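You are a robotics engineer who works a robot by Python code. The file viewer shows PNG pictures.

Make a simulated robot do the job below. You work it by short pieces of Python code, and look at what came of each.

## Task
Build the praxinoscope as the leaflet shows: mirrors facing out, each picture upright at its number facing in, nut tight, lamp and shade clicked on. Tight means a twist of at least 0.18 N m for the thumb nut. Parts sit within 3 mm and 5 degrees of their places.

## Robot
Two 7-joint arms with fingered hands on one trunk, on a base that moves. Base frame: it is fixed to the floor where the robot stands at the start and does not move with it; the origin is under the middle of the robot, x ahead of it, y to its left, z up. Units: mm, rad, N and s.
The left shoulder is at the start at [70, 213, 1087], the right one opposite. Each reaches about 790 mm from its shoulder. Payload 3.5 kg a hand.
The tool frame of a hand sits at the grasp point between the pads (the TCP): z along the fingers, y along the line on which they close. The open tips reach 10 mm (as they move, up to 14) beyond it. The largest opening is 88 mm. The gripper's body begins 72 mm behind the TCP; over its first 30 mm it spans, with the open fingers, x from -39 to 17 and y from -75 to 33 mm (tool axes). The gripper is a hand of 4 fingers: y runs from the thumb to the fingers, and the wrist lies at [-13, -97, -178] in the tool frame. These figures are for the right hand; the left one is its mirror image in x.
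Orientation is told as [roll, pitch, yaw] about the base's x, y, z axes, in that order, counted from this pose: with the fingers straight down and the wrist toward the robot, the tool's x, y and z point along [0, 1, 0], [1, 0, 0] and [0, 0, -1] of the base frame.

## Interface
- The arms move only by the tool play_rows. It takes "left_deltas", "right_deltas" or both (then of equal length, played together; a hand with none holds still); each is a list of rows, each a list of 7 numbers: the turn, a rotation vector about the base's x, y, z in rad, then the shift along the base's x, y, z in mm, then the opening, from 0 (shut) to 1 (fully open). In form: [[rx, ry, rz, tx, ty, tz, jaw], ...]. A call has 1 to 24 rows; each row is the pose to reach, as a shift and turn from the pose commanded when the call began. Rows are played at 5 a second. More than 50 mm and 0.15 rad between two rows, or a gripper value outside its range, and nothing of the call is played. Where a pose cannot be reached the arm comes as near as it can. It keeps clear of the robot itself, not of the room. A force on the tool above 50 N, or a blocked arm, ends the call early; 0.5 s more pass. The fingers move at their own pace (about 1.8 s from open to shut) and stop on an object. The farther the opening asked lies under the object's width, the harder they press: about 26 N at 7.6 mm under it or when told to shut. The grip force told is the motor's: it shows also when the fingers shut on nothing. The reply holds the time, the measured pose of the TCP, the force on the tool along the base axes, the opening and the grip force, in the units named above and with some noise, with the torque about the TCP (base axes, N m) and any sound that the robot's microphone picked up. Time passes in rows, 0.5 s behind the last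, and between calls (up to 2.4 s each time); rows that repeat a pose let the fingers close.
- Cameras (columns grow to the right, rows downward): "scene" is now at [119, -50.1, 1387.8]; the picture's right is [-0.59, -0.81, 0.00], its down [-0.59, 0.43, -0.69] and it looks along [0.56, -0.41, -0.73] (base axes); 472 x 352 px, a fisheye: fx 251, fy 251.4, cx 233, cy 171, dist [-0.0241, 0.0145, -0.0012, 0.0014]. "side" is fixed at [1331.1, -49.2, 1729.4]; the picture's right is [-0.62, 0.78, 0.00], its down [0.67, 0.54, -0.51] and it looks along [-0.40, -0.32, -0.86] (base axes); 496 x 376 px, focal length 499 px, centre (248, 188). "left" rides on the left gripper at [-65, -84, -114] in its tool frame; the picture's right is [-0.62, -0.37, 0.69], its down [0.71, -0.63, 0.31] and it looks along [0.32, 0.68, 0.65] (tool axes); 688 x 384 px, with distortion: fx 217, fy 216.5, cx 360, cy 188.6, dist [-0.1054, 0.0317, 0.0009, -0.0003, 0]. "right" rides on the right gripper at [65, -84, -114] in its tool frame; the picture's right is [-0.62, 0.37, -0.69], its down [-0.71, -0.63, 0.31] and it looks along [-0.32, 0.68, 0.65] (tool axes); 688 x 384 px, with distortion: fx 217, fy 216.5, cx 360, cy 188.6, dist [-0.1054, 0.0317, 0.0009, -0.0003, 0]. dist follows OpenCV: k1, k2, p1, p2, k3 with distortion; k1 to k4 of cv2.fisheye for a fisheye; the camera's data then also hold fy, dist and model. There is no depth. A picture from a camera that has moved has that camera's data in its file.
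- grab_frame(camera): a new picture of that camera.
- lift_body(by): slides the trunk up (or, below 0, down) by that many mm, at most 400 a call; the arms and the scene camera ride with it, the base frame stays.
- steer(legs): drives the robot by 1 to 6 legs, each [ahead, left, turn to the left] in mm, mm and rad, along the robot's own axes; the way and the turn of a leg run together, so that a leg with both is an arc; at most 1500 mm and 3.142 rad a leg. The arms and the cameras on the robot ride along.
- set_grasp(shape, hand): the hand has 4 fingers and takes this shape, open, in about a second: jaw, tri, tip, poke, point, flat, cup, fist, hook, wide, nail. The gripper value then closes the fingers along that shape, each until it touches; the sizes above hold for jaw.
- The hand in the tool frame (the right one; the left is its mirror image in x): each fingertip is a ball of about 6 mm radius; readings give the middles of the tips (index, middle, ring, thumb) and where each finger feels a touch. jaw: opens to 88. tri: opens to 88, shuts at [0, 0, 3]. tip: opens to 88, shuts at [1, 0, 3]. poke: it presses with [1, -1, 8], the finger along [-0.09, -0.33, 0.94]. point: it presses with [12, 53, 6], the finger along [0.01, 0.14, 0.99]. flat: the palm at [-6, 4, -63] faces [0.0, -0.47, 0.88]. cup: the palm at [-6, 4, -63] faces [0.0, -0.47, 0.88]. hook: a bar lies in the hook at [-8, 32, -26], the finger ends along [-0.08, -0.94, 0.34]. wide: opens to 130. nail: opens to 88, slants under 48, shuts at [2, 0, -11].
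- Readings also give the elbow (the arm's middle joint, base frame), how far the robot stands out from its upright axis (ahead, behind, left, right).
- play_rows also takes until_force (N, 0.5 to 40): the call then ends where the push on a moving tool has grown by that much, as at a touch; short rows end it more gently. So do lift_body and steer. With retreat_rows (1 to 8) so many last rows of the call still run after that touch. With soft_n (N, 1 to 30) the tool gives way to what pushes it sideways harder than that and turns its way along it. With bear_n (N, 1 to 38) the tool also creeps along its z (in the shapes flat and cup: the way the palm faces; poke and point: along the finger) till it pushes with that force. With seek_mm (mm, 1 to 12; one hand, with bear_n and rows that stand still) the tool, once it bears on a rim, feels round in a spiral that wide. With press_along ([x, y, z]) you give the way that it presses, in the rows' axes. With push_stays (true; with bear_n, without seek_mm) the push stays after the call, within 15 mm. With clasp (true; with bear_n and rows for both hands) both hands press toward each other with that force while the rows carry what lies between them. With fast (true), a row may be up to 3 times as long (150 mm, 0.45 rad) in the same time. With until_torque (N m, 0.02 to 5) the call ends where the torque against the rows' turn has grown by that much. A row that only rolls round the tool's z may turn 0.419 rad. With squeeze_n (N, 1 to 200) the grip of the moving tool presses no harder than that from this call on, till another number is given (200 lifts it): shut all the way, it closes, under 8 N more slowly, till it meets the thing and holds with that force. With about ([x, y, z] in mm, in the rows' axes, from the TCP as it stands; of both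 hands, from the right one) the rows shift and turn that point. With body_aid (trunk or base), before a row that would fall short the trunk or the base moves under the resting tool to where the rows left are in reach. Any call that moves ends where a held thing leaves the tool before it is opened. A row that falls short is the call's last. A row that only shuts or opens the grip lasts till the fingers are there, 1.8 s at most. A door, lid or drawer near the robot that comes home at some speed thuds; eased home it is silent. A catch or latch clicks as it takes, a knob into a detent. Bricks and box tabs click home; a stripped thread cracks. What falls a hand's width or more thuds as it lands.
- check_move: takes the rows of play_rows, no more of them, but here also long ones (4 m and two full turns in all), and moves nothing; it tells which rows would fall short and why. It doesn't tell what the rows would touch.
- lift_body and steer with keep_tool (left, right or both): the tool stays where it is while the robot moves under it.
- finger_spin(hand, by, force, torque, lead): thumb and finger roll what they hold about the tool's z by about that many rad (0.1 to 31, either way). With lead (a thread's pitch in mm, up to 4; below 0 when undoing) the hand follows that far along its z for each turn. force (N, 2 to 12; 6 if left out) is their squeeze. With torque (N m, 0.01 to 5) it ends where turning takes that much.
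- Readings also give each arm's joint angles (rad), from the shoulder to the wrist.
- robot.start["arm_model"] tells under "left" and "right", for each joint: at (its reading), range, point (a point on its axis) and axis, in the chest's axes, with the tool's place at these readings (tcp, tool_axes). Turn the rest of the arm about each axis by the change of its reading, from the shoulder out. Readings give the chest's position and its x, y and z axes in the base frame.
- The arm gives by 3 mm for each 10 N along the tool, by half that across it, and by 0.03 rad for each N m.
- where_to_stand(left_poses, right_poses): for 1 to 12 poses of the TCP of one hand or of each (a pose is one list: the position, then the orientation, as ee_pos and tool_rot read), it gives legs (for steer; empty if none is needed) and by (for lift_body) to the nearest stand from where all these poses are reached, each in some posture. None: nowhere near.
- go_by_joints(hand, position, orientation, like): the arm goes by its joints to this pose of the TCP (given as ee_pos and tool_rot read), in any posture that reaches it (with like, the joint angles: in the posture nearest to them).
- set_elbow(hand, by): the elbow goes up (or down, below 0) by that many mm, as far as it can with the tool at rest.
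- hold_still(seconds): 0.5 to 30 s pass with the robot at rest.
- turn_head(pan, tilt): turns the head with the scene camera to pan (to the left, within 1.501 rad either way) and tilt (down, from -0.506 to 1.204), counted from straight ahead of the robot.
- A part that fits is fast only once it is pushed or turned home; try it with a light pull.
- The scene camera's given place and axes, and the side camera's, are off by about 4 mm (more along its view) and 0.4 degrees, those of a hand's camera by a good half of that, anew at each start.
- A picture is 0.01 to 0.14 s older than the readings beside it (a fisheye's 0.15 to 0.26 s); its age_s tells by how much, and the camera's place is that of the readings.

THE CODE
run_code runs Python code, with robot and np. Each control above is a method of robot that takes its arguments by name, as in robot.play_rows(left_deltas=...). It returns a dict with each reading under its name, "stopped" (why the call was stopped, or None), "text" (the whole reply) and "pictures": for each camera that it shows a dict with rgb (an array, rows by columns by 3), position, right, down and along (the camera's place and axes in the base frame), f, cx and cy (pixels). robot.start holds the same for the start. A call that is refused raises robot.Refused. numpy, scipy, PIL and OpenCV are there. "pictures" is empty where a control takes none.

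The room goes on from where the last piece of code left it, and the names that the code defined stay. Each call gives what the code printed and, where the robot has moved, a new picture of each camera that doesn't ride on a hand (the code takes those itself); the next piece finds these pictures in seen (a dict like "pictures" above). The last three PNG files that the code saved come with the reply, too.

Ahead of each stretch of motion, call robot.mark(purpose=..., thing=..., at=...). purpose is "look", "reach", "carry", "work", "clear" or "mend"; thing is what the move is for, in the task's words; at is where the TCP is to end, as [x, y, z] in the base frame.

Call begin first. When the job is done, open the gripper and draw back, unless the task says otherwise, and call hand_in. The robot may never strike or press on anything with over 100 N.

Request:
begin()

```text
The code runs in /workdir/runs/start0.
time_s: 0.0
left_ee_pos: [556.1, -84.0, 1052.4]
left_tool_rot: [0.003, 0.001, 0.0]
left_contact_force: [0.0, -0.8, 0.0]
left_torque: [-0.01, -0.02, -0.01]
left_grip_width: 87.7
left_grasp_force: 0.0
left_shape: jaw
left_fingertips: [[-5.3, 49.3, 2.5], [8.7, 49.8, 3.1], [22.9, 50.1, 0.5], [-0.5, -49.7, 0.2]]
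left_joint angles: [2.395, -0.262, 1.016, 1.136, 1.08, -0.4, -0.12]
left_elbow: [271.5, 115.4, 1280.5]
right_ee_pos: [327.6, -454.0, 1052.1]
right_tool_rot: [0.0, 0.001, 0.0]
right_contact_force: [-0.5, -0.3, 0.0]
right_torque: [0.05, 0.0, -0.01]
right_grip_width: 87.6
right_grasp_force: 0.0
right_shape: jaw
right_fingertips: [[4.6, 48.2, 1.5], [-9.1, 50.0, 3.0], [-22.8, 50.6, -0.5], [-0.2, -49.5, 1.7]]
right_joint angles: [2.836, 0.014, -1.398, 2.107, -1.086, -0.436, -0.606]
right_elbow: [164.6, -244.3, 1364.1]
trunk travel left (down, up): [-650.0, 190.0]
robot x, y, heading: [3.9, 0.8, -0.002]
stands out: [620.0, 265.0, 276.0, 516.0]
chest position: [2.2, -1.7, 1086.1]
chest axes: [[1.0, 0.0, -0.0025], [0.0, 1.0, 0.0017], [0.0025, -0.0017, 1.0]]
head pan, tilt: [-0.63, 0.81]
at 0 s; pictures: scene, side
```

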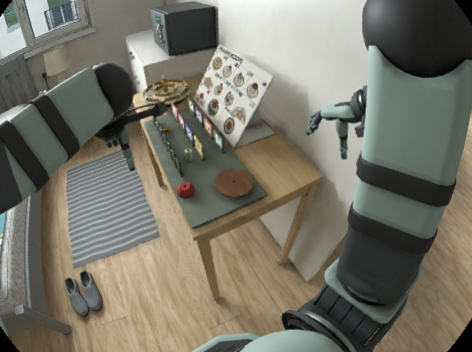

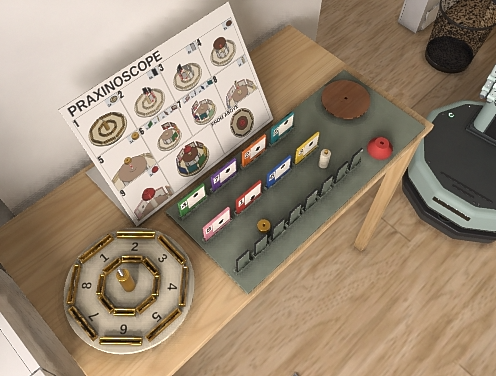

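```python
import numpy as np, cv2
from PIL import Image
print(robot.start.keys())
for k,v in robot.start.items():
    if k not in ('pictures','text'): print(k,v)
for n,p in robot.start['pictures'].items():
    print(n,{k:(v if k!='rgb' else v.shape) for k,v in p.items()})
def save(name,img,s=1,crop=None):
    if crop is not None:
        x0,y0,x1,y1=crop; img=img[y0:y1,x0:x1]
    img=cv2.resize(np.ascontiguousarray(img),None,fx=s,fy=s,interpolation=cv2.INTER_CUBIC)
    Image.fromarray(img).save(name)
save('side.png',robot.start['pictures']['side']['rgb'],3)
save('scene.png',robot.start['pictures']['scene']['rgb'],3)
save('leaf.png',robot.start['pictures']['side']['rgb'],5,(50,0,290,230))
```

```text
dict_keys(['stopped', 'text', 'time_s', 'left_ee_pos', 'left_tool_rot', 'left_contact_force', 'left_torque', 'left_grip_width', 'left_grasp_force', 'left_shape', 'left_fingertips', 'left_joint angles', 'left_elbow', 'right_ee_pos', 'right_tool_rot', 'right_contact_force', 'right_torque', 'right_grip_width', 'right_grasp_force', 'right_shape', 'right_fingertips', 'right_joint angles', 'right_elbow', 'trunk travel left (down, up)', 'robot x, y, heading', 'stands out', 'chest position', 'chest axes', 'head pan, tilt', 'pictures', 'arm_model'])
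stopped None
time_s 0.0
left_ee_pos [556.1, -84.0, 1052.4]
left_tool_rot [0.003, 0.001, 0.0]
left_contact_force [0.0, -0.8, 0.0]
left_torque [-0.01, -0.02, -0.01]
left_grip_width 87.7
left_grasp_force 0.0
left_shape jaw
left_fingertips [[-5.3, 49.3, 2.5], [8.7, 49.8, 3.1], [22.9, 50.1, 0.5], [-0.5, -49.7, 0.2]]
left_joint angles [2.395, -0.262, 1.016, 1.136, 1.08, -0.4, -0.12]
left_elbow [271.5, 115.4, 1280.5]
right_ee_pos [327.6, -454.0, 1052.1]
right_tool_rot [0.0, 0.001, 0.0]
right_contact_force [-0.5, -0.3, 0.0]
right_torque [0.05, 0.0, -0.01]
right_grip_width 87.6
right_grasp_force 0.0
right_shape jaw
right_fingertips [[4.6, 48.2, 1.5], [-9.1, 50.0, 3.0], [-22.8, 50.6, -0.5], [-0.2, -49.5, 1.7]]
right_joint angles [2.836, 0.014, -1.398, 2.107, -1.086, -0.436, -0.606]
right_elbow [164.6, -244.3, 1364.1]
trunk travel left (down, up) [-650.0, 190.0]
robot x, y, heading [3.9, 0.8, -0.002]
stands out [620.0, 265.0, 276.0, 516.0]
chest position [2.2, -1.7, 1086.1]
chest axes [[1.0, 0.0, -0.0025], [0.0, 1.0, 0.0017], [0.0025, -0.0017, 1.0]]
head pan, tilt [-0.63, 0.81]
arm_model {'left': {'at': [2.39512, -0.26145, 1.01596, 1.13569, 1.08001, -0.39968, -0.12095], 'range': [[-1.15192, 2.96706], [-0.40143, 2.56563], [-2.56563, 2.56563], [0.03491, 2.51327], [-1.46608, 1.46608], [-2.00713, 2.00713], [-3.00197, 3.00197]], 'point': [[67.3, 147.2, 0.1], [67.3, 214.7, 0.0], [125.2, 191.9, 62.9], [267.2, 115.0, 194.9], [390.6, -70.9, 182.4], [453.1, -67.6, 146.2], [486.4, -67.7, 102.4]], 'axis': [[0.0, -1.0, 0.0017], [-0.7358, 0.0011, 0.6772], [-0.6542, 0.2573, -0.7112], [0.7176, 0.5082, -0.4763], [0.4926, 0.1131, 0.8629], [0.0961, -0.9925, 0.0753], [-0.6051, 0.0018, 0.7962]], 'slides': [False, False, False, False, False, False, False], 'tcp': [550.7, -80.6, -31.2], 'tool_axes': [[0.0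, 1.0, -0.0023], [1.0, 0.0, 0.0041], [0.0041, -0.0023, -1.0]]}, 'right': {'at': [2.83564, 0.01396, -1.39801, 2.10696, -1.08472, -0.43546, -0.60545], 'range': [[-1.15192, 2.96706], [-0.40143, 2.56563], [-2.56563, 2.56563], [0.03491, 2.51327], [-1.46608, 1.46608], [-2.00713, 2.00713], [-3.00197, 3.00197]], 'point': [[67.3, -143.6, 0.6], [67.3, -211.1, 0.7], [93.7, -212.2, 85.2], [160.1, -243.2, 280.4], [166.5, -444.3, 183.2], [226.2, -461.7, 146.2], [259.4, -461.8, 102.5]], 'axis': [[0.0, -1.0, 0.0017], [0.9543, -0.0005, -0.2989], [0.2988, -0.0123, 0.9542], [0.9408, 0.1715, -0.2924], [-0.3386, 0.5139, -0.7882], [-0.4528, -0.8233, -0.3423], [0.6049, -0.0017, -0.7963]], 'slides': [False, False, False, False, False, False, False], 'tcp': [323.7, -449.5, -31.2], 'tool_axes': [[-0.0005, 1.0, -0.0025], [1.0, 0.0005, 0.0039], [0.0039, -0.0025, -1.0]]}}
scene {'position': array([ 119. ,  -50.1, 1387.8]), 'right': array([-5.892e-01, -8.080e-01,  1.000e-04]), 'down': array([-0.5868,  0.4279, -0.6874]), 'along': array([ 0.5553, -0.4051, -0.7263]), 'f': 251.0, 'cx': 233.0, 'cy': 171.0, 'fy': 251.4, 'dist': array([-0.0241,  0.0145, -0.0012,  0.0014]), 'model': 'fisheye', 'age_s': 0.188, 'rgb': (352, 472, 3)}
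right {'position': array([ 245.1, -386.7, 1167.5]), 'right': array([ 0.3687, -0.6207,  0.692 ]), 'down': array([-0.6293, -0.7145, -0.3057]), 'along': array([ 0.6842, -0.3227, -0.654 ]), 'f': 217.0, 'cx': 360.0, 'cy': 188.6, 'fy': 216.5, 'dist': array([-0.1054,  0.0317,  0.0009, -0.0003,  0.    ]), 'model': 'radial', 'age_s': 0.035, 'rgb': (384, 688, 3)}
left {'position': array([ 472.4, -148.4, 1166.2]), 'right': array([-0.3693, -0.6189, -0.6932]), 'down': array([-0.6301,  0.715 , -0.3027]), 'along': array([ 0.683 ,  0.325 , -0.6541]), 'f': 217.0, 'cx': 360.0, 'cy': 188.6, 'fy': 216.5, 'dist': array([-0.1054,  0.0317,  0.0009, -0.0003,  0.    ]), 'model': 'radial', 'age_s': 0.036, 'rgb': (384, 688, 3)}
side {'position': array([1331.1,  -49.2, 1729.4]), 'right': array([-0.6245,  0.781 ,  0.    ]), 'down': array([ 0.6728,  0.5379, -0.508 ]), 'along': array([-0.3967, -0.3172, -0.8614]), 'f': 499.2, 'cx': 248.0, 'cy': 188.0, 'age_s': 0.089, 'rgb': (376, 496, 3)}
at 0 s; pictures: side.png, scene.png, leaf.png
```

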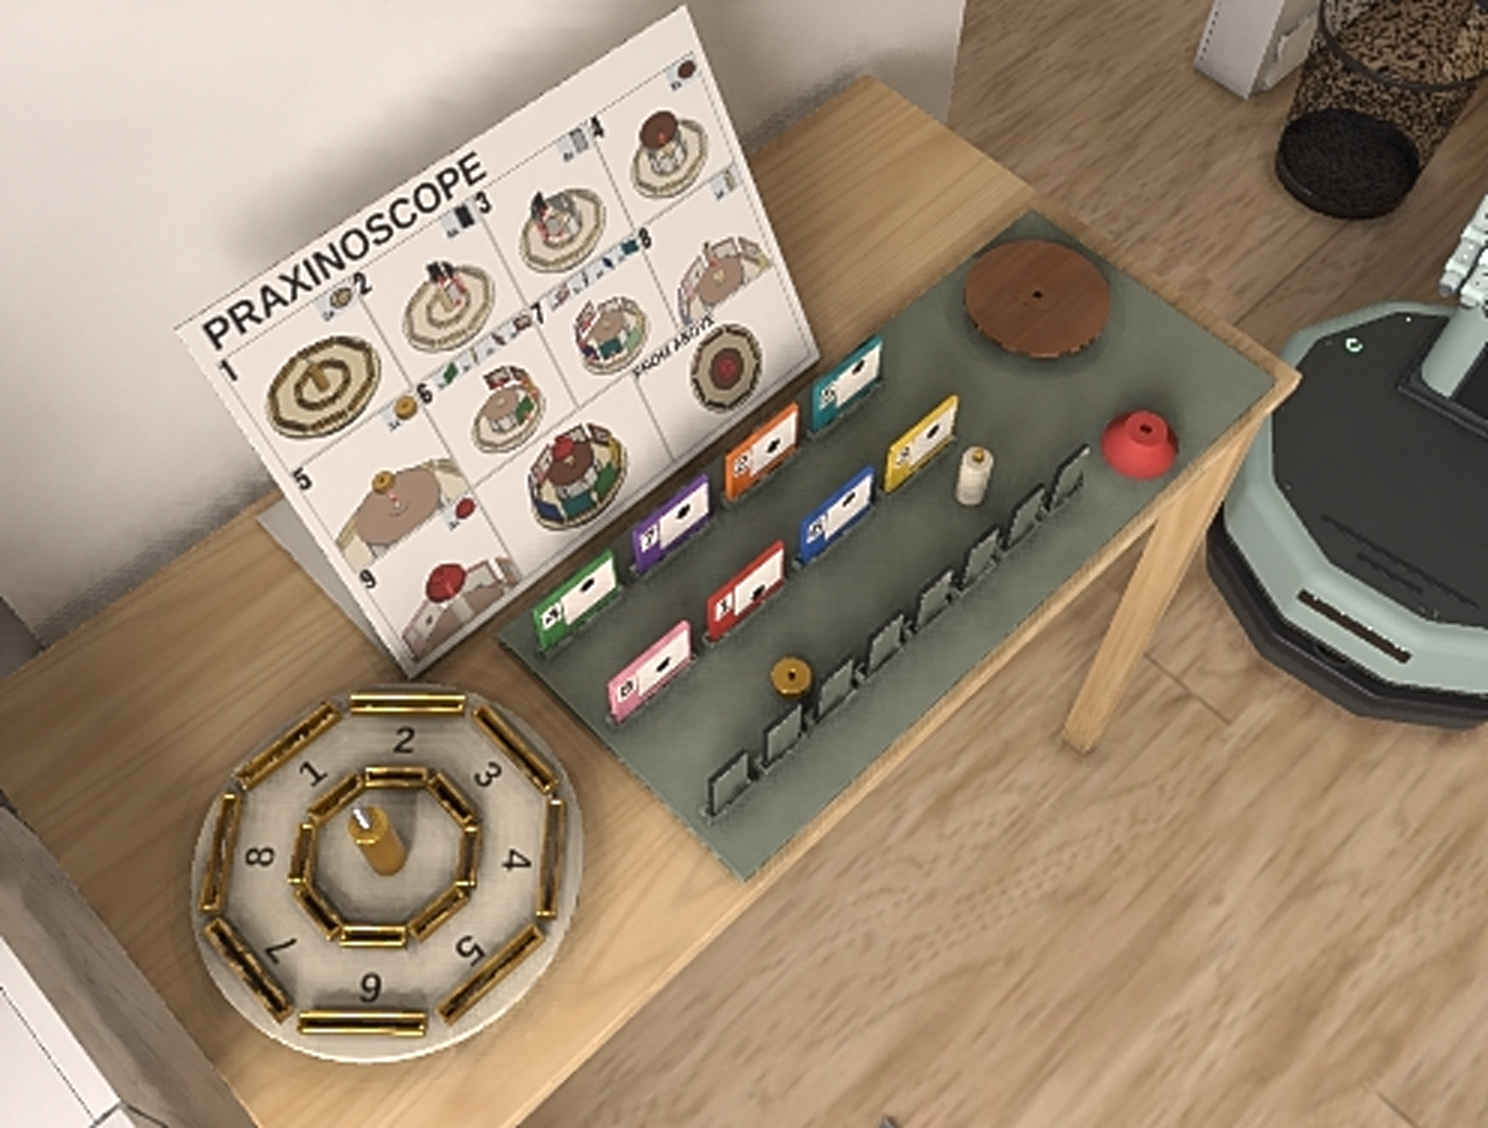

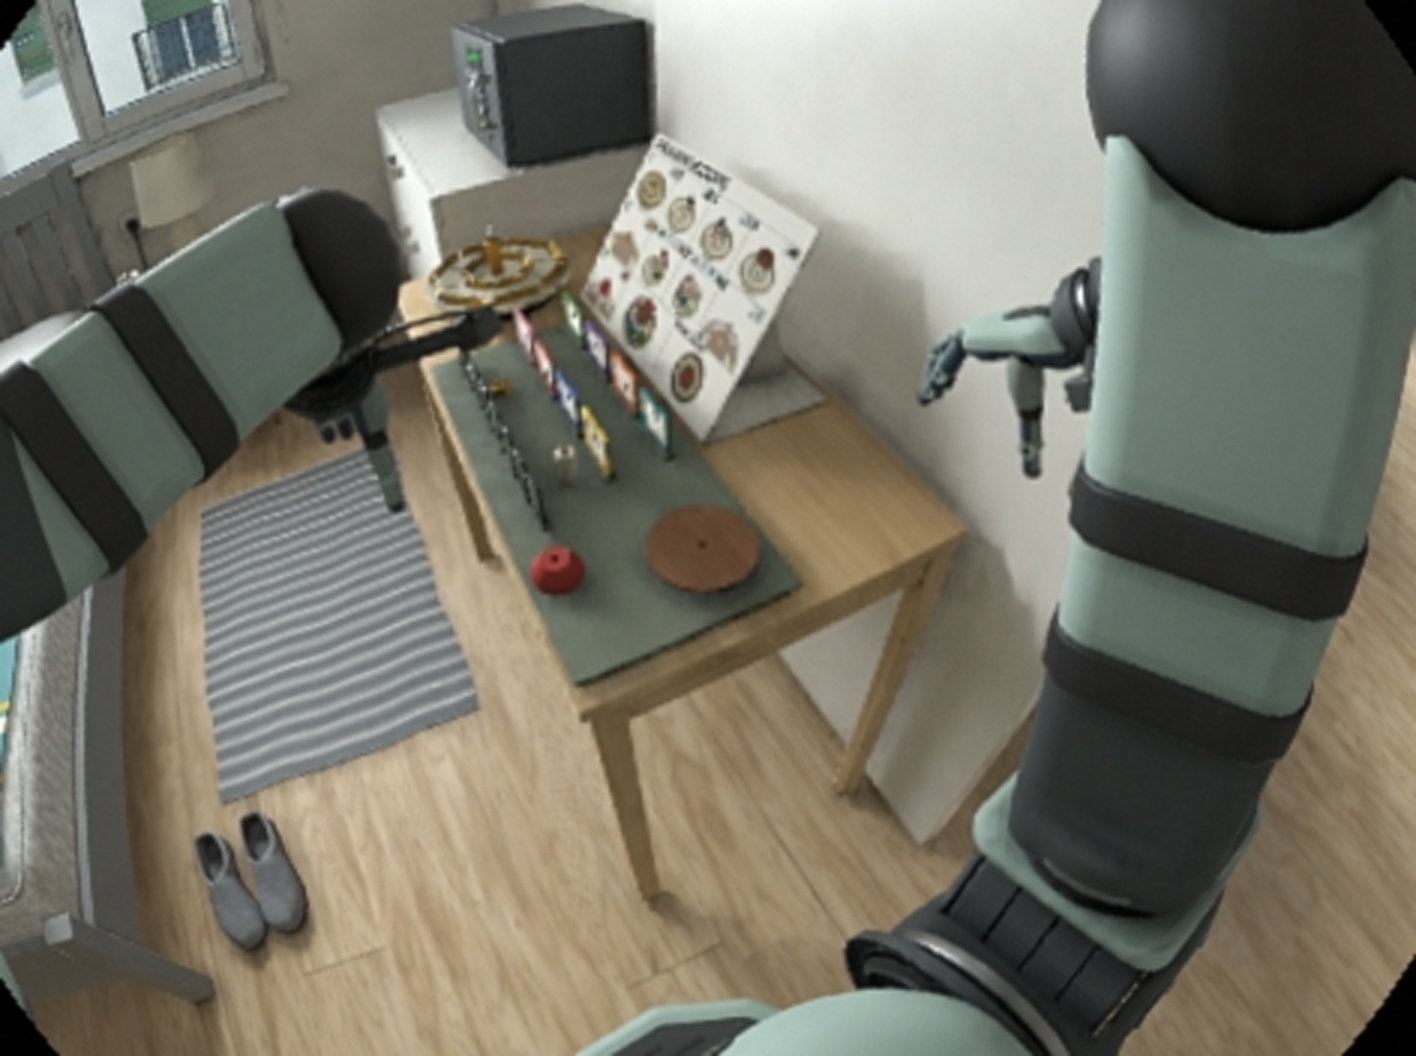

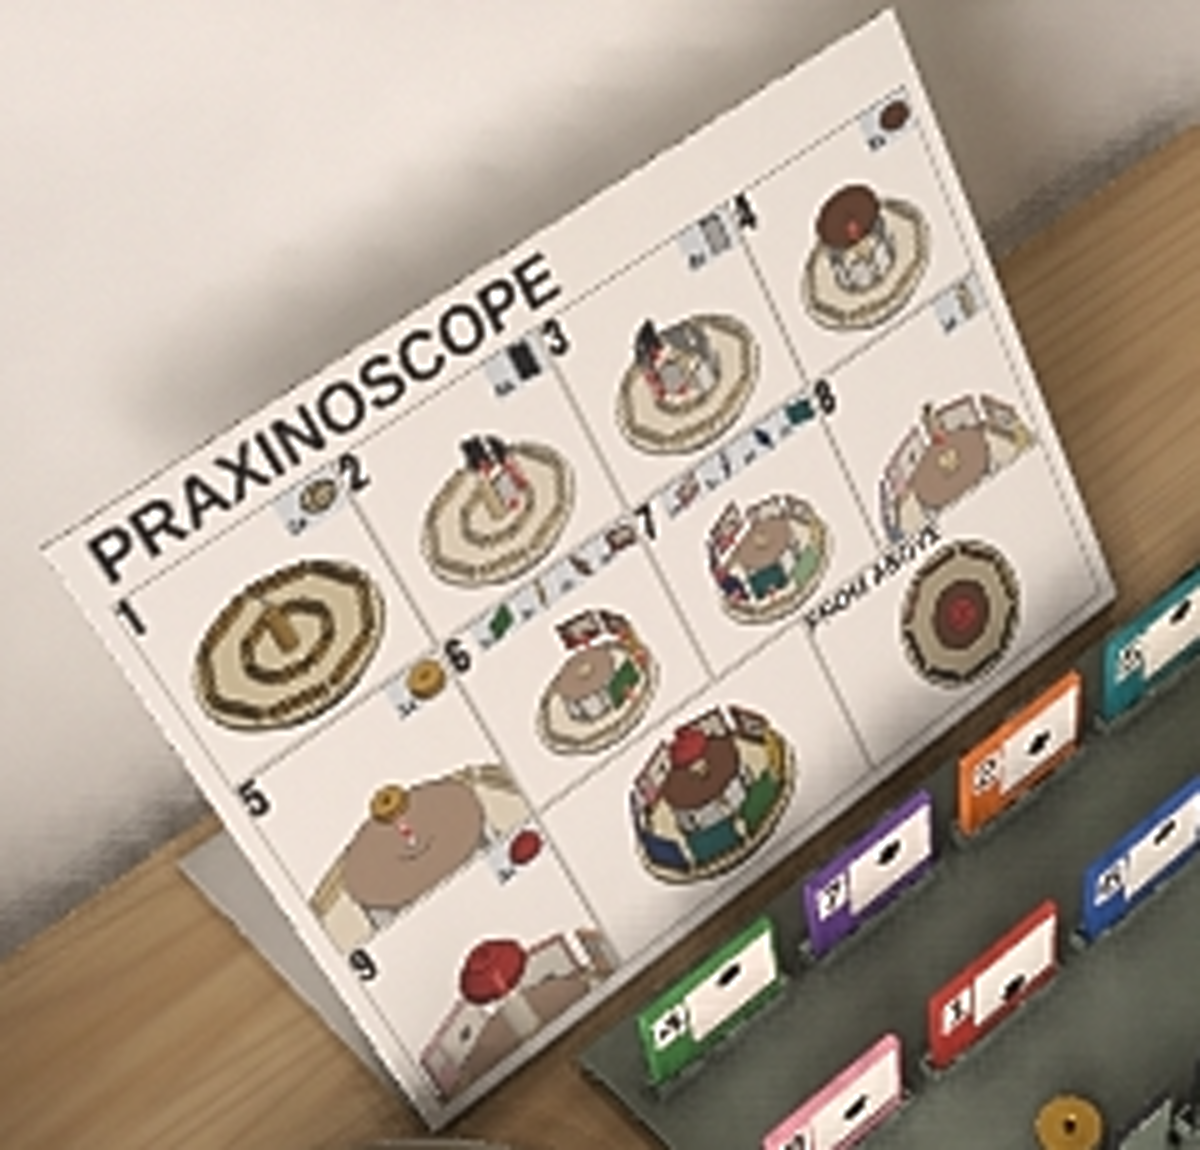

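```python
from scipy.spatial.transform import Rotation as Rot
from scipy.optimize import least_squares
np.set_printoptions(precision=2,suppress=True,linewidth=160)
def K(p): return np.array([[p['f'],0,p['cx']],[0,p.get('fy',p['f']),p['cy']],[0,0,1.]])
def RC(p):
    R=np.array([p['right'],p['down'],p['along']],float)
    u,s,vt=np.linalg.svd(R); return u@vt
def ray(p,uv):
    uv=np.array(uv,float).reshape(-1,1,2)
    m=p.get('model')
    if m=='fisheye': n=cv2.fisheye.undistortPoints(uv,K(p),np.array(p['dist']))
    elif m=='radial': n=cv2.undistortPointsIter(uv,K(p),np.array(p['dist']),None,None,(3,100,1e-9))
    else: n=cv2.undistortPoints(uv,K(p),None)
    n=n.reshape(-1,2); d=np.c_[n,np.ones(len(n))]@RC(p)
    d/=np.linalg.norm(d,axis=1)[:,None]
    return d if len(d)>1 else d[0]
def proj(p,X):
    X=np.array(X,float); one=X.ndim==1
    Xc=(X.reshape(-1,3)-p['position'])@RC(p).T
    x=Xc[:,0]/Xc[:,2]; y=Xc[:,1]/Xc[:,2]
    m=p.get('model')
    if m=='fisheye':
        r=np.hypot(Xc[:,0],Xc[:,1])+1e-12; th=np.arctan2(r,Xc[:,2]); k=p['dist']
        td=th*(1+k[0]*th**2+k[1]*th**4+k[2]*th**6+k[3]*th**8); x=Xc[:,0]/r*td; y=Xc[:,1]/r*td
    elif m=='radial':
        k1,k2,p1,p2,k3=p['dist']; r2=x*x+y*y; c=1+k1*r2+k2*r2**2+k3*r2**3
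        x,y=x*c+2*p1*x*y+p2*(r2+2*x*x), y*c+p1*(r2+2*y*y)+2*p2*x*y
    uv=np.c_[p['f']*x+p['cx'],p.get('fy',p['f'])*y+p['cy']]
    return uv[0] if one else uv
def onz(p,uv,z):
    d=ray(p,uv); o=np.array(p['position'])
    if d.ndim==1: return o+d*(z-o[2])/d[2]
    return o+d*((z-o[2])/d[:,2])[:,None]
def tri(*obs):
    A=np.zeros((3,3));b=np.zeros(3)
    for p,uv in obs:
        d=ray(p,uv);M=np.eye(3)-np.outer(d,d);A+=M;b+=M@p['position']
    X=np.linalg.solve(A,b)
    return X,[np.round(proj(p,X)-uv,1) for p,uv in obs]
S0=robot.start['pictures']['side'];C0=robot.start['pictures']['scene']
u3=lambda x,y:((x+.5)/3-.5,(y+.5)/3-.5)
for n,a,b in [('table corner near',(1300,376),(584,715)),('table corner wall',(868,76),(965,530)),('mat near',(1275,385),(578,683)),('mat2',(1033,210),(800,583)),('lid hole',(1037,295),(702,544)),('shade hole',(1146,429),(555,558)),('spindle top',(358,810),(490,229)),('leaf TL',(174,328),(657,134)),('leaf TR',(685,6),(818,232)),('leaf BR',(820,357),(706,440)),('lamp',(978,455),(565,452)),('nut',(791,675),(499,385)),('leg',(1078,750),(652,895))]:
    print(n,*tri((S0,u3(*a)),(C0,u3(*b))))
for n in ('left','right'): save(n+'.png',robot.start['pictures'][n]['rgb'],2)
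```

```text
table corner near [ 457.49 -163.21  751.97] [array([1.1, 0.8]), array([ 0.9, -0.6])]
table corner wall [ 397.28 -646.77  754.1 ] [array([0.5, 1. ]), array([ 0.6, -0.6])]
mat near [ 486.32 -174.36  761.06] [array([0.8, 0.6]), array([ 0.7, -0.4])]
mat2 [ 452.63 -428.57  764.58] [array([0.9, 1.2]), array([ 1. , -0.8])]
lid hole [ 545.69 -367.59  782.45] [array([1. , 1.1]), array([ 0.9, -0.7])]
shade hole [ 613.28 -226.09  792.03] [array([1.2, 1. ]), array([ 0.9, -0.6])]
spindle top [1219.73 -431.36  887.14] [array([0.7, 0.9]), array([ 0.3, -0.3])]
leaf TL [1092.47 -679.08 1023.92] [array([0.6, 1. ]), array([ 0.3, -0.3])]
leaf TR [ 677.12 -625.21 1022.5 ] [array([0.3, 0.7]), array([ 0.3, -0.3])]
leaf BR [ 694.89 -479.61  764.43] [array([0., 0.]), array([ 0., -0.])]
lamp [ 729.33 -306.12  814.83] [array([1.2, 1.3]), array([ 0.9, -0.7])]
nut [ 945.43 -312.53  781.68] [array([1.3, 1.4]), array([ 0.8, -0.6])]
leg [ 465.67 -193.94  -38.54] [array([0.6, 0.5]), array([ 0.4, -0.3])]
at 0 s; pictures: left.png, right.png
```

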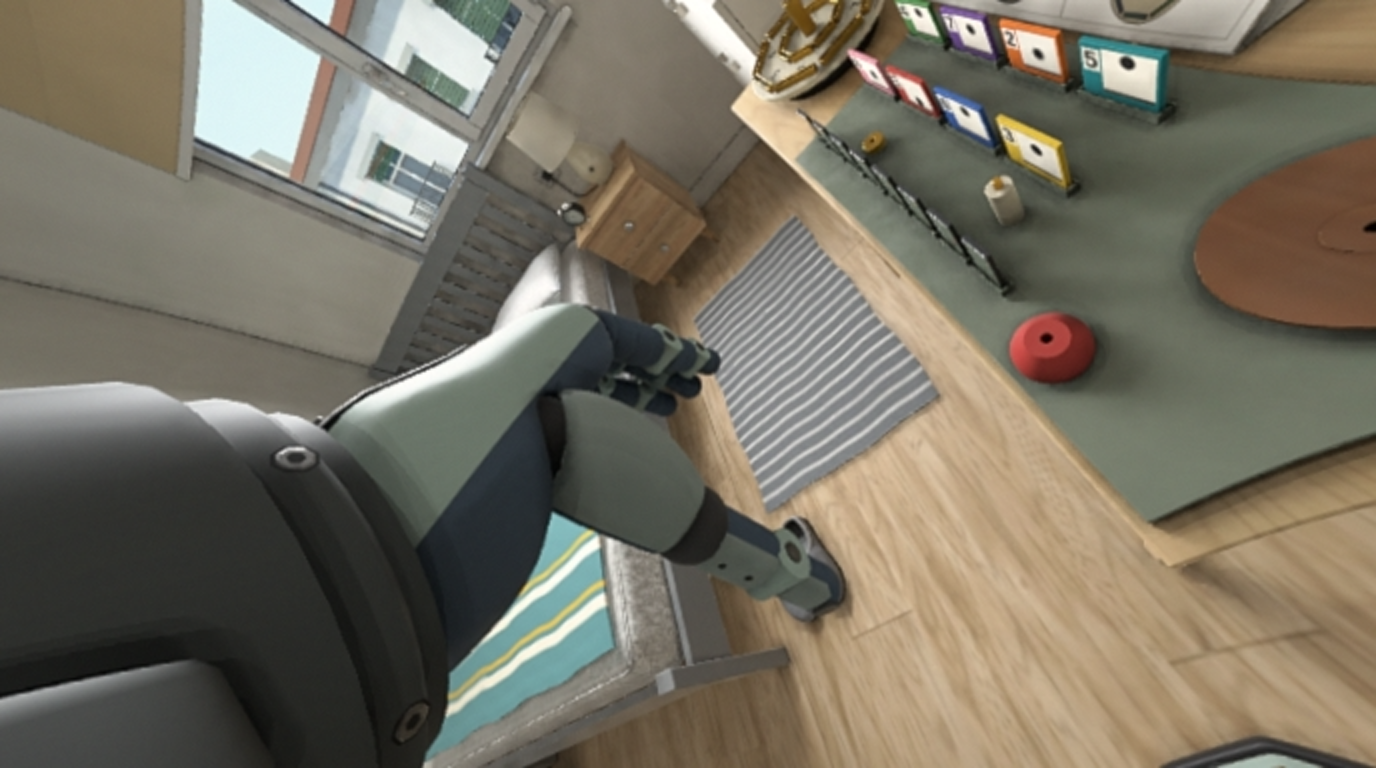

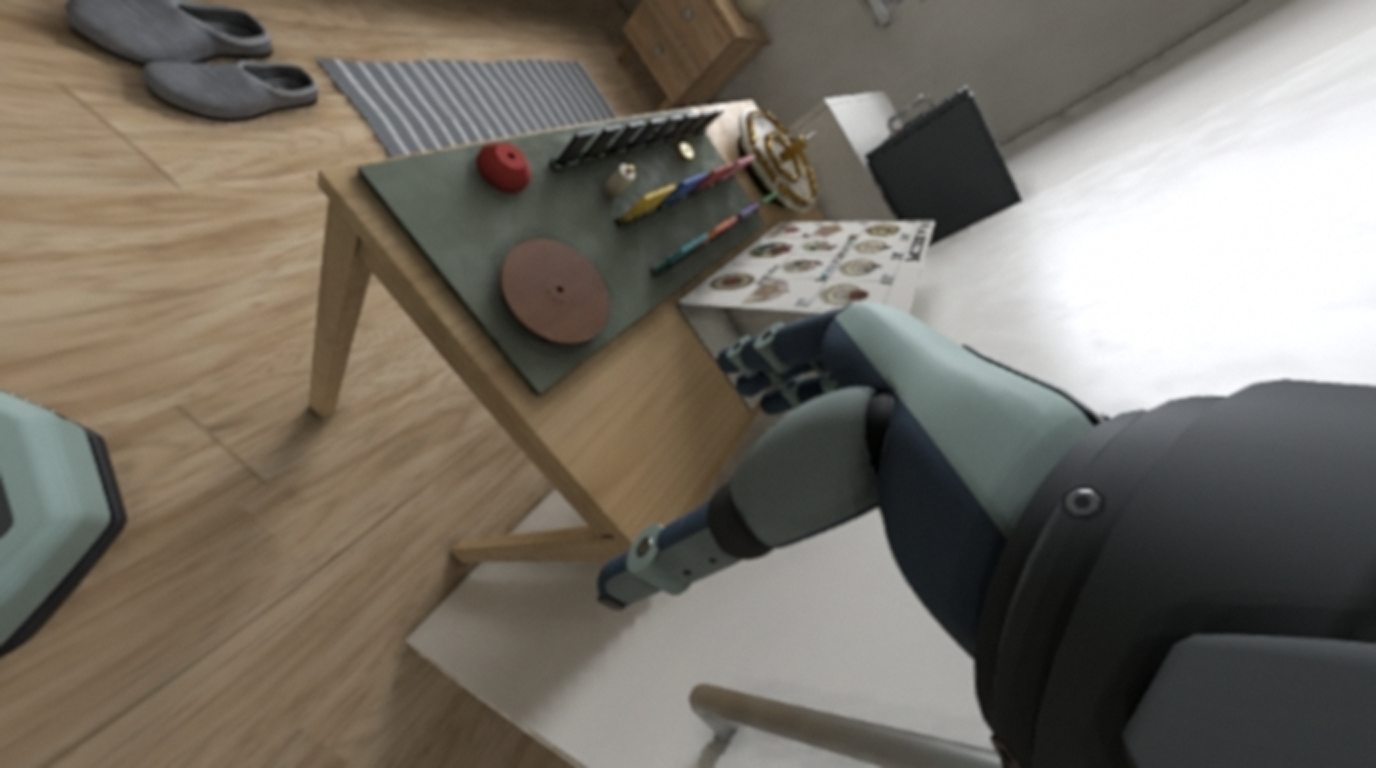

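```python
L0=robot.start['pictures']['left'];R0=robot.start['pictures']['right']
u2=lambda x,y:((x+.5)/2-.5,(y+.5)/2-.5)
for n,uv in [('rug nl',(222,801)),('rug nr',(478,709)),('rug fl',(201,512)),('rug fr',(395,447)),('slipper1 heel',(205,835)),('slipper1 toe',(250,950)),('slipper2 heel',(255,815)),('slip2 toe',(295,932)),('slip2 r',(305,890)),('bed leg',(208,1000)),('table leg',(652,897)),('table leg far',(487,560)),('table leg back',(845,795)),('wall corner',(925,845))]:
    print(n,onz(C0,u3(*uv),0))
print('left cam')
for n,uv in [('rug nl',(767,512)),('rug nr',(941,396)),('rug fl',(694,319)),('rug fr',(795,217)),('bed leg',(788,660)),('nightstand',(715,235)),('nightstand',(655,283))]:
    print(n,onz(L0,u2(*uv),0))
print(tri((C0,u3(58,930)),(L0,u2(665,682))))
for n,uv in [('tab near',(1300,376)),('tab front2',(515,1127)),('tab far',(258,1127)),('tab far 2',(0,750)),('tab back',(868,76)),('tab back2',(0,683))]:
    print(n,onz(S0,u3(*uv),755))
for n,uv in [('mat',(1275,385)),('mat',(1033,210)),('mat',(497,637)),('mat',(745,882))]:
    print(n,onz(S0,u3(*uv),760))
```

```text
rug nl [1098.87  529.6     0.  ]
rug nr [ 997.12 -104.45    0.  ]
rug fl [2077.65  392.59    0.  ]
rug fr [1935.21 -253.14    0.  ]
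slipper1 heel [1040.35  597.66    0.  ]
slipper1 toe [750.05 582.67   0.  ]
slipper2 heel [1026.58  460.4     0.  ]
slip2 toe [741.67 469.65   0.  ]
slip2 r [813.71 412.     0.  ]
bed leg [691.82 721.8    0.  ]
table leg [ 453.03 -185.09    0.  ]
table leg far [1363.87 -307.19    0.  ]
table leg back [ 397.69 -606.76    0.  ]
wall corner [ 213.64 -657.39    0.  ]
left cam
rug nl [1102.89  533.82    0.  ]
rug nr [ 997.07 -111.31    0.  ]
rug fl [2089.88  394.73    0.  ]
rug fr [1984.24 -243.01    0.  ]
bed leg [704.95 703.97   0.  ]
nightstand [2396.67   53.8     0.  ]
nightstand [2597.27  484.36    0.  ]
(array([725.17, 734.46, 425.86]), [array([-0., -0.]), array([0., 0.])])
tab near [ 459.64 -166.11  755.  ]
tab front2 [1286.32 -267.15  755.  ]
tab far [1385.58 -391.3   755.  ]
tab far 2 [1327.99 -723.29  755.  ]
tab back [ 395.7  -649.81  755.  ]
tab back2 [1295.37 -766.3   755.  ]
mat [ 484.94 -176.95  760.  ]
mat [ 446.32 -434.53  760.  ]
mat [1045.51 -509.6   760.  ]
mat [1076.65 -252.66  760.  ]
at 0 s; pictures: none, as the robot has not moved
```

```python
AM=robot.start['arm_model']
class Arm:
    def __init__(s,side):
        m=AM[side]; s.q0=np.array(m['at']); s.rng=np.array(m['range']); s.P=np.array(m['point']); s.A=np.array(m['axis']); s.A/=np.linalg.norm(s.A,axis=1)[:,None]
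        s.tcp=np.array(m['tcp']); u,_,vt=np.linalg.svd(np.array(m['tool_axes']).T); s.R0=u@vt
        s.Kx=[np.array([[0,-a[2],a[1]],[a[2],0,-a[0]],[-a[1],a[0],0]]) for a in s.A]
    def fk(s,q,full=False):
        R=np.eye(3);t=np.zeros(3);Ps=[];As=[]
        for i in range(7):
            Ps.append(R@s.P[i]+t);As.append(R@s.A[i])
            d=q[i]-s.q0[i];Kx=s.Kx[i];Ri=np.eye(3)+np.sin(d)*Kx+(1-np.cos(d))*Kx@Kx
            t=t+R@(s.P[i]-Ri@s.P[i]);R=R@Ri
        p=R@s.tcp+t;Rt=R@s.R0
        return (p,Rt,np.array(Ps),np.array(As)) if full else (p,Rt)
    def ik(s,p,R,q,it=60,margin=0.05):
        q=np.array(q,float);lo=s.rng[:,0]+margin;hi=s.rng[:,1]-margin
        for k in range(it):
            pp,RR,Ps,As=s.fk(q,True)
            e=np.r_[(p-pp)/300,Rot.from_matrix(R@RR.T).as_rotvec()]
            if np.linalg.norm(e)<2e-3: return q,True
            J=np.r_[(np.cross(As,pp-Ps)/300).T,As.T]
            w=np.ones(7)
            for _ in range(3):
                Jw=J*w;dq=w*(Jw.T@np.linalg.solve(Jw@Jw.T+0.002*np.eye(6),e))
                bad=((q>=hi-1e-6)&(dq>0))|((q<=lo+1e-6)&(dq<0))
                if not bad.any():break
                w[bad]=0
            n=np.abs(dq).max()
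            if n>0.4:dq*=0.4/n
            q=np.clip(q+dq,lo,hi)
        return q,False
ARM={h:Arm(h) for h in('left','right')}
RD=np.array([[0,1,0],[1,0,0],[0,0,-1.]]).T
def Rtool(rpy): return Rot.from_euler('xyz',rpy).as_matrix()@RD
def Ry(yaw): return Rtool([0,0,yaw])
def yawrange(h,p,q=None):
    a=ARM[h];q0,ok=a.ik(p,Ry(0),a.q0 if q is None else q,200)
    if not ok: return None
    out=[]
    for sg in(-1,1):
        q=q0;y=0
        while abs(y)<360:
            q2,ok=a.ik(p,Ry(np.radians(y+sg*5)),q)
            if not ok:break
            q=q2;y+=sg*5
        out.append(y)
    return out
import time;t0=time.time()
for dz in(-200,-300,-390):
  print('tcp z rel chest',dz)
  for x in(300,380,460,540):
    print(x,[(y,yawrange('left',np.array([x,y,dz]))) for y in(-250,-100,50,200,350)])
print(time.time()-t0)
for uv in [(1210,520),(1215,570),(1290,640),(1390,700),(1487,715),(1290,325),(1400,303)]: print(onz(S0,u3(*uv),100),onz(S0,u3(*uv),180))
```

```text
tcp z rel chest -200
300 [(-250, None), (-100, None), (50, None), (200, None), (350, None)]
380 [(-250, None), (-100, [-175, 5]), (50, [-205, 100]), (200, None), (350, [-190, 15])]
460 [(-250, None), (-100, [-160, 10]), (50, [-230, 70]), (200, [-210, 220]), (350, [-210, 250])]
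540 [(-250, None), (-100, [-125, 10]), (50, [-165, 60]), (200, [-240, 110]), (350, [-150, 190])]
tcp z rel chest -300
300 [(-250, None), (-100, None), (50, None), (200, None), (350, None)]
380 [(-250, None), (-100, None), (50, [-195, 75]), (200, [-190, 210]), (350, [-195, 240])]
460 [(-250, None), (-100, [-150, 10]), (50, [-225, 70]), (200, [-205, 225]), (350, [-210, 250])]
540 [(-250, None), (-100, [-115, 40]), (50, [-150, 60]), (200, [-245, 115]), (350, [-125, 175])]
tcp z rel chest -390
300 [(-250, None), (-100, None), (50, None), (200, [-15, 45]), (350, [-180, 245])]
380 [(-250, None), (-100, [-155, 0]), (50, [-190, 50]), (200, [-190, 220]), (350, [-200, 250])]
460 [(-250, None), (-100, [-140, 15]), (50, [-230, 65]), (200, [-210, 235]), (350, [-220, 250])]
540 [(-250, None), (-100, [-100, 35]), (50, [-125, 55]), (200, [-135, 110]), (350, [-100, 145])]
9.253612995147705
[ 154.79 -224.2   100.  ] [ 212.55 -215.61  180.  ]
[ 216.38 -181.94  100.  ] [ 271.11 -175.42  180.  ]
[246.54 -60.32 100.  ] [299.79 -59.77 180.  ]
[244.38  72.31 100.  ] [297.74  66.34 180.  ]
[190.24 171.61 100.  ] [246.25 160.77 180.  ]
[-197.64 -298.2   100.  ] [-122.58 -285.98  180.  ]
[-330.   -196.28  100.  ] [-248.44 -189.05  180.  ]
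at 0 s; pictures: none, as the robot has not moved
```

```python
st=robot.start
def rows_to(h,poses,jaw=0.3,st=None):
    p0=np.array(st[h+'_ee_pos']);R0_=Rtool(st[h+'_tool_rot'])
    return [list(Rot.from_matrix(R@R0_.T).as_rotvec())+list(np.array(p)-p0)+[jaw] for p,R in poses]
for p in ([470,220,890],[420,220,890],[520,220,890],[470,120,890],[470,320,890]):
  for sg in (1,-1):
    poses=[(p,Ry(np.radians(sg*a))) for a in range(0,226,15)]
    r=robot.check_move(left_deltas=rows_to('left',poses,st=st))
    print(p,sg,r['text'][:500]);print()
```

```text
[470, 220, 890] 1 every row is in reach
left fingertips at the last pose, as now bent (base frame): [[430.0, 190.0, 889.0], [440.0, 179.0, 888.0], [450.0, 169.0, 891.0], [504.0, 256.0, 890.0]]

[470, 220, 890] -1 every row is in reach
left fingertips at the last pose, as now bent (base frame): [[438.0, 259.0, 889.0], [427.0, 250.0, 888.0], [417.0, 240.0, 891.0], [504.0, 186.0, 890.0]]

[420, 220, 890] 1 every row is in reach
left fingertips at the last pose, as now bent (base frame): [[380.0, 190.0, 889.0], [390.0, 179.0, 888.0], [400.0, 169.0, 891.0], [454.0, 256.0, 890.0]]

[420, 220, 890] -1 every row is in reach
left fingertips at the last pose, as now bent (base frame): [[388.0, 259.0, 889.0], [377.0, 250.0, 888.0], [367.0, 240.0, 891.0], [454.0, 186.0, 890.0]]

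[520, 220, 890] 1 every row is in reach
left fingertips at the last pose, as now bent (base frame): [[480.0, 190.0, 889.0], [490.0, 179.0, 888.0], [500.0, 169.0, 891.0], [554.0, 256.0, 890.0]]

[520, 220, 890] -1 every row is in reach
left fingertips at the last pose, as now bent (base frame): [[488.0, 259.0, 889.0], [477.0, 250.0, 888.0], [467.0, 240.0, 891.0], [554.0, 186.0, 890.0]]

[470, 120, 890] 1 left hand would fall short: row 9, 10, 11, 12, 13 (row 9: the arm would meet the robot's body; short by 0.0 mm and 0.07 rad; another posture of the arm reaches the last pose; with body_aid the robot looks for a place from which the rows are in reach)
left fingertips at the last pose, as now bent (base frame): [[430.0, 90.0, 889.0], [440.0, 79.0, 888.0], [450.0, 69.0, 891.0], [504.0, 156.0, 890.0]]

[470, 120, 890] -1 left hand would fall short: row 14, 15, 16 (row 14: the arm would meet the robot's body; short by 0.0 mm and 0.82 rad; the last pose is in reach with the trunk moved by -50.0 mm; with body_aid the robot looks for a place from which the rows are in reach)
left fingertips at the last pose, as now bent (base frame): [[438.0, 159.0, 889.0], [427.0, 150.0, 888.0], [417.0, 140.0, 891.0], [504.0, 86.0, 890.0]]

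[470, 320, 890] 1 every row is in reach
left fingertips at the last pose, as now bent (base frame): [[430.0, 290.0, 889.0], [440.0, 279.0, 888.0], [450.0, 269.0, 891.0], [504.0, 356.0, 890.0]]

[470, 320, 890] -1 every row is in reach
left fingertips at the last pose, as now bent (base frame): [[438.0, 359.0, 889.0], [427.0, 350.0, 888.0], [417.0, 340.0, 891.0], [504.0, 286.0, 890.0]]
at 0 s; pictures: scene, side
```

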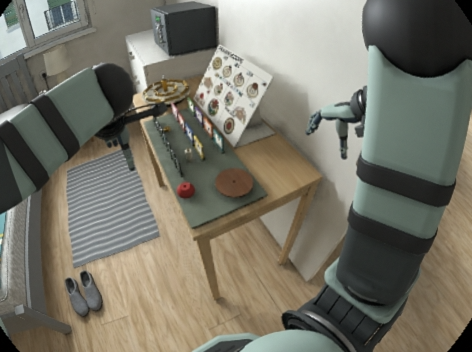

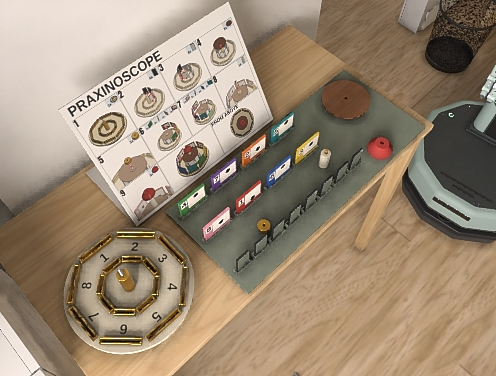

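```python
def avg(cam,n=6):
    ps=[robot.grab_frame(camera=cam) for _ in range(n)]
    ps=[p['pictures'][cam] for p in ps]
    p=dict(ps[-1]); p['rgb']=np.clip(np.mean([q['rgb'].astype(float) for q in ps],0)+.5,0,255).astype(np.uint8)
    p['position']=np.mean([q['position'] for q in ps],0)
    for k in('right','down','along'): p[k]=np.mean([q[k] for q in ps],0)
    return p
r=robot.grab_frame(camera='side');print(r.keys(),r['text'])
S0=avg('side',10);L0=avg('left');R0=avg('right');C0=avg('scene')
save('a.png',S0['rgb'],6,(160,100,400,300))
save('b.png',L0['rgb'],5,(360,0,688,200))
save('c.png',S0['rgb'],9,(55,220,205,360))
```

```text
dict_keys(['stopped', 'text', 'taken', 'pictures']) taken
at 0 s; pictures: a.png, b.png, c.png
```

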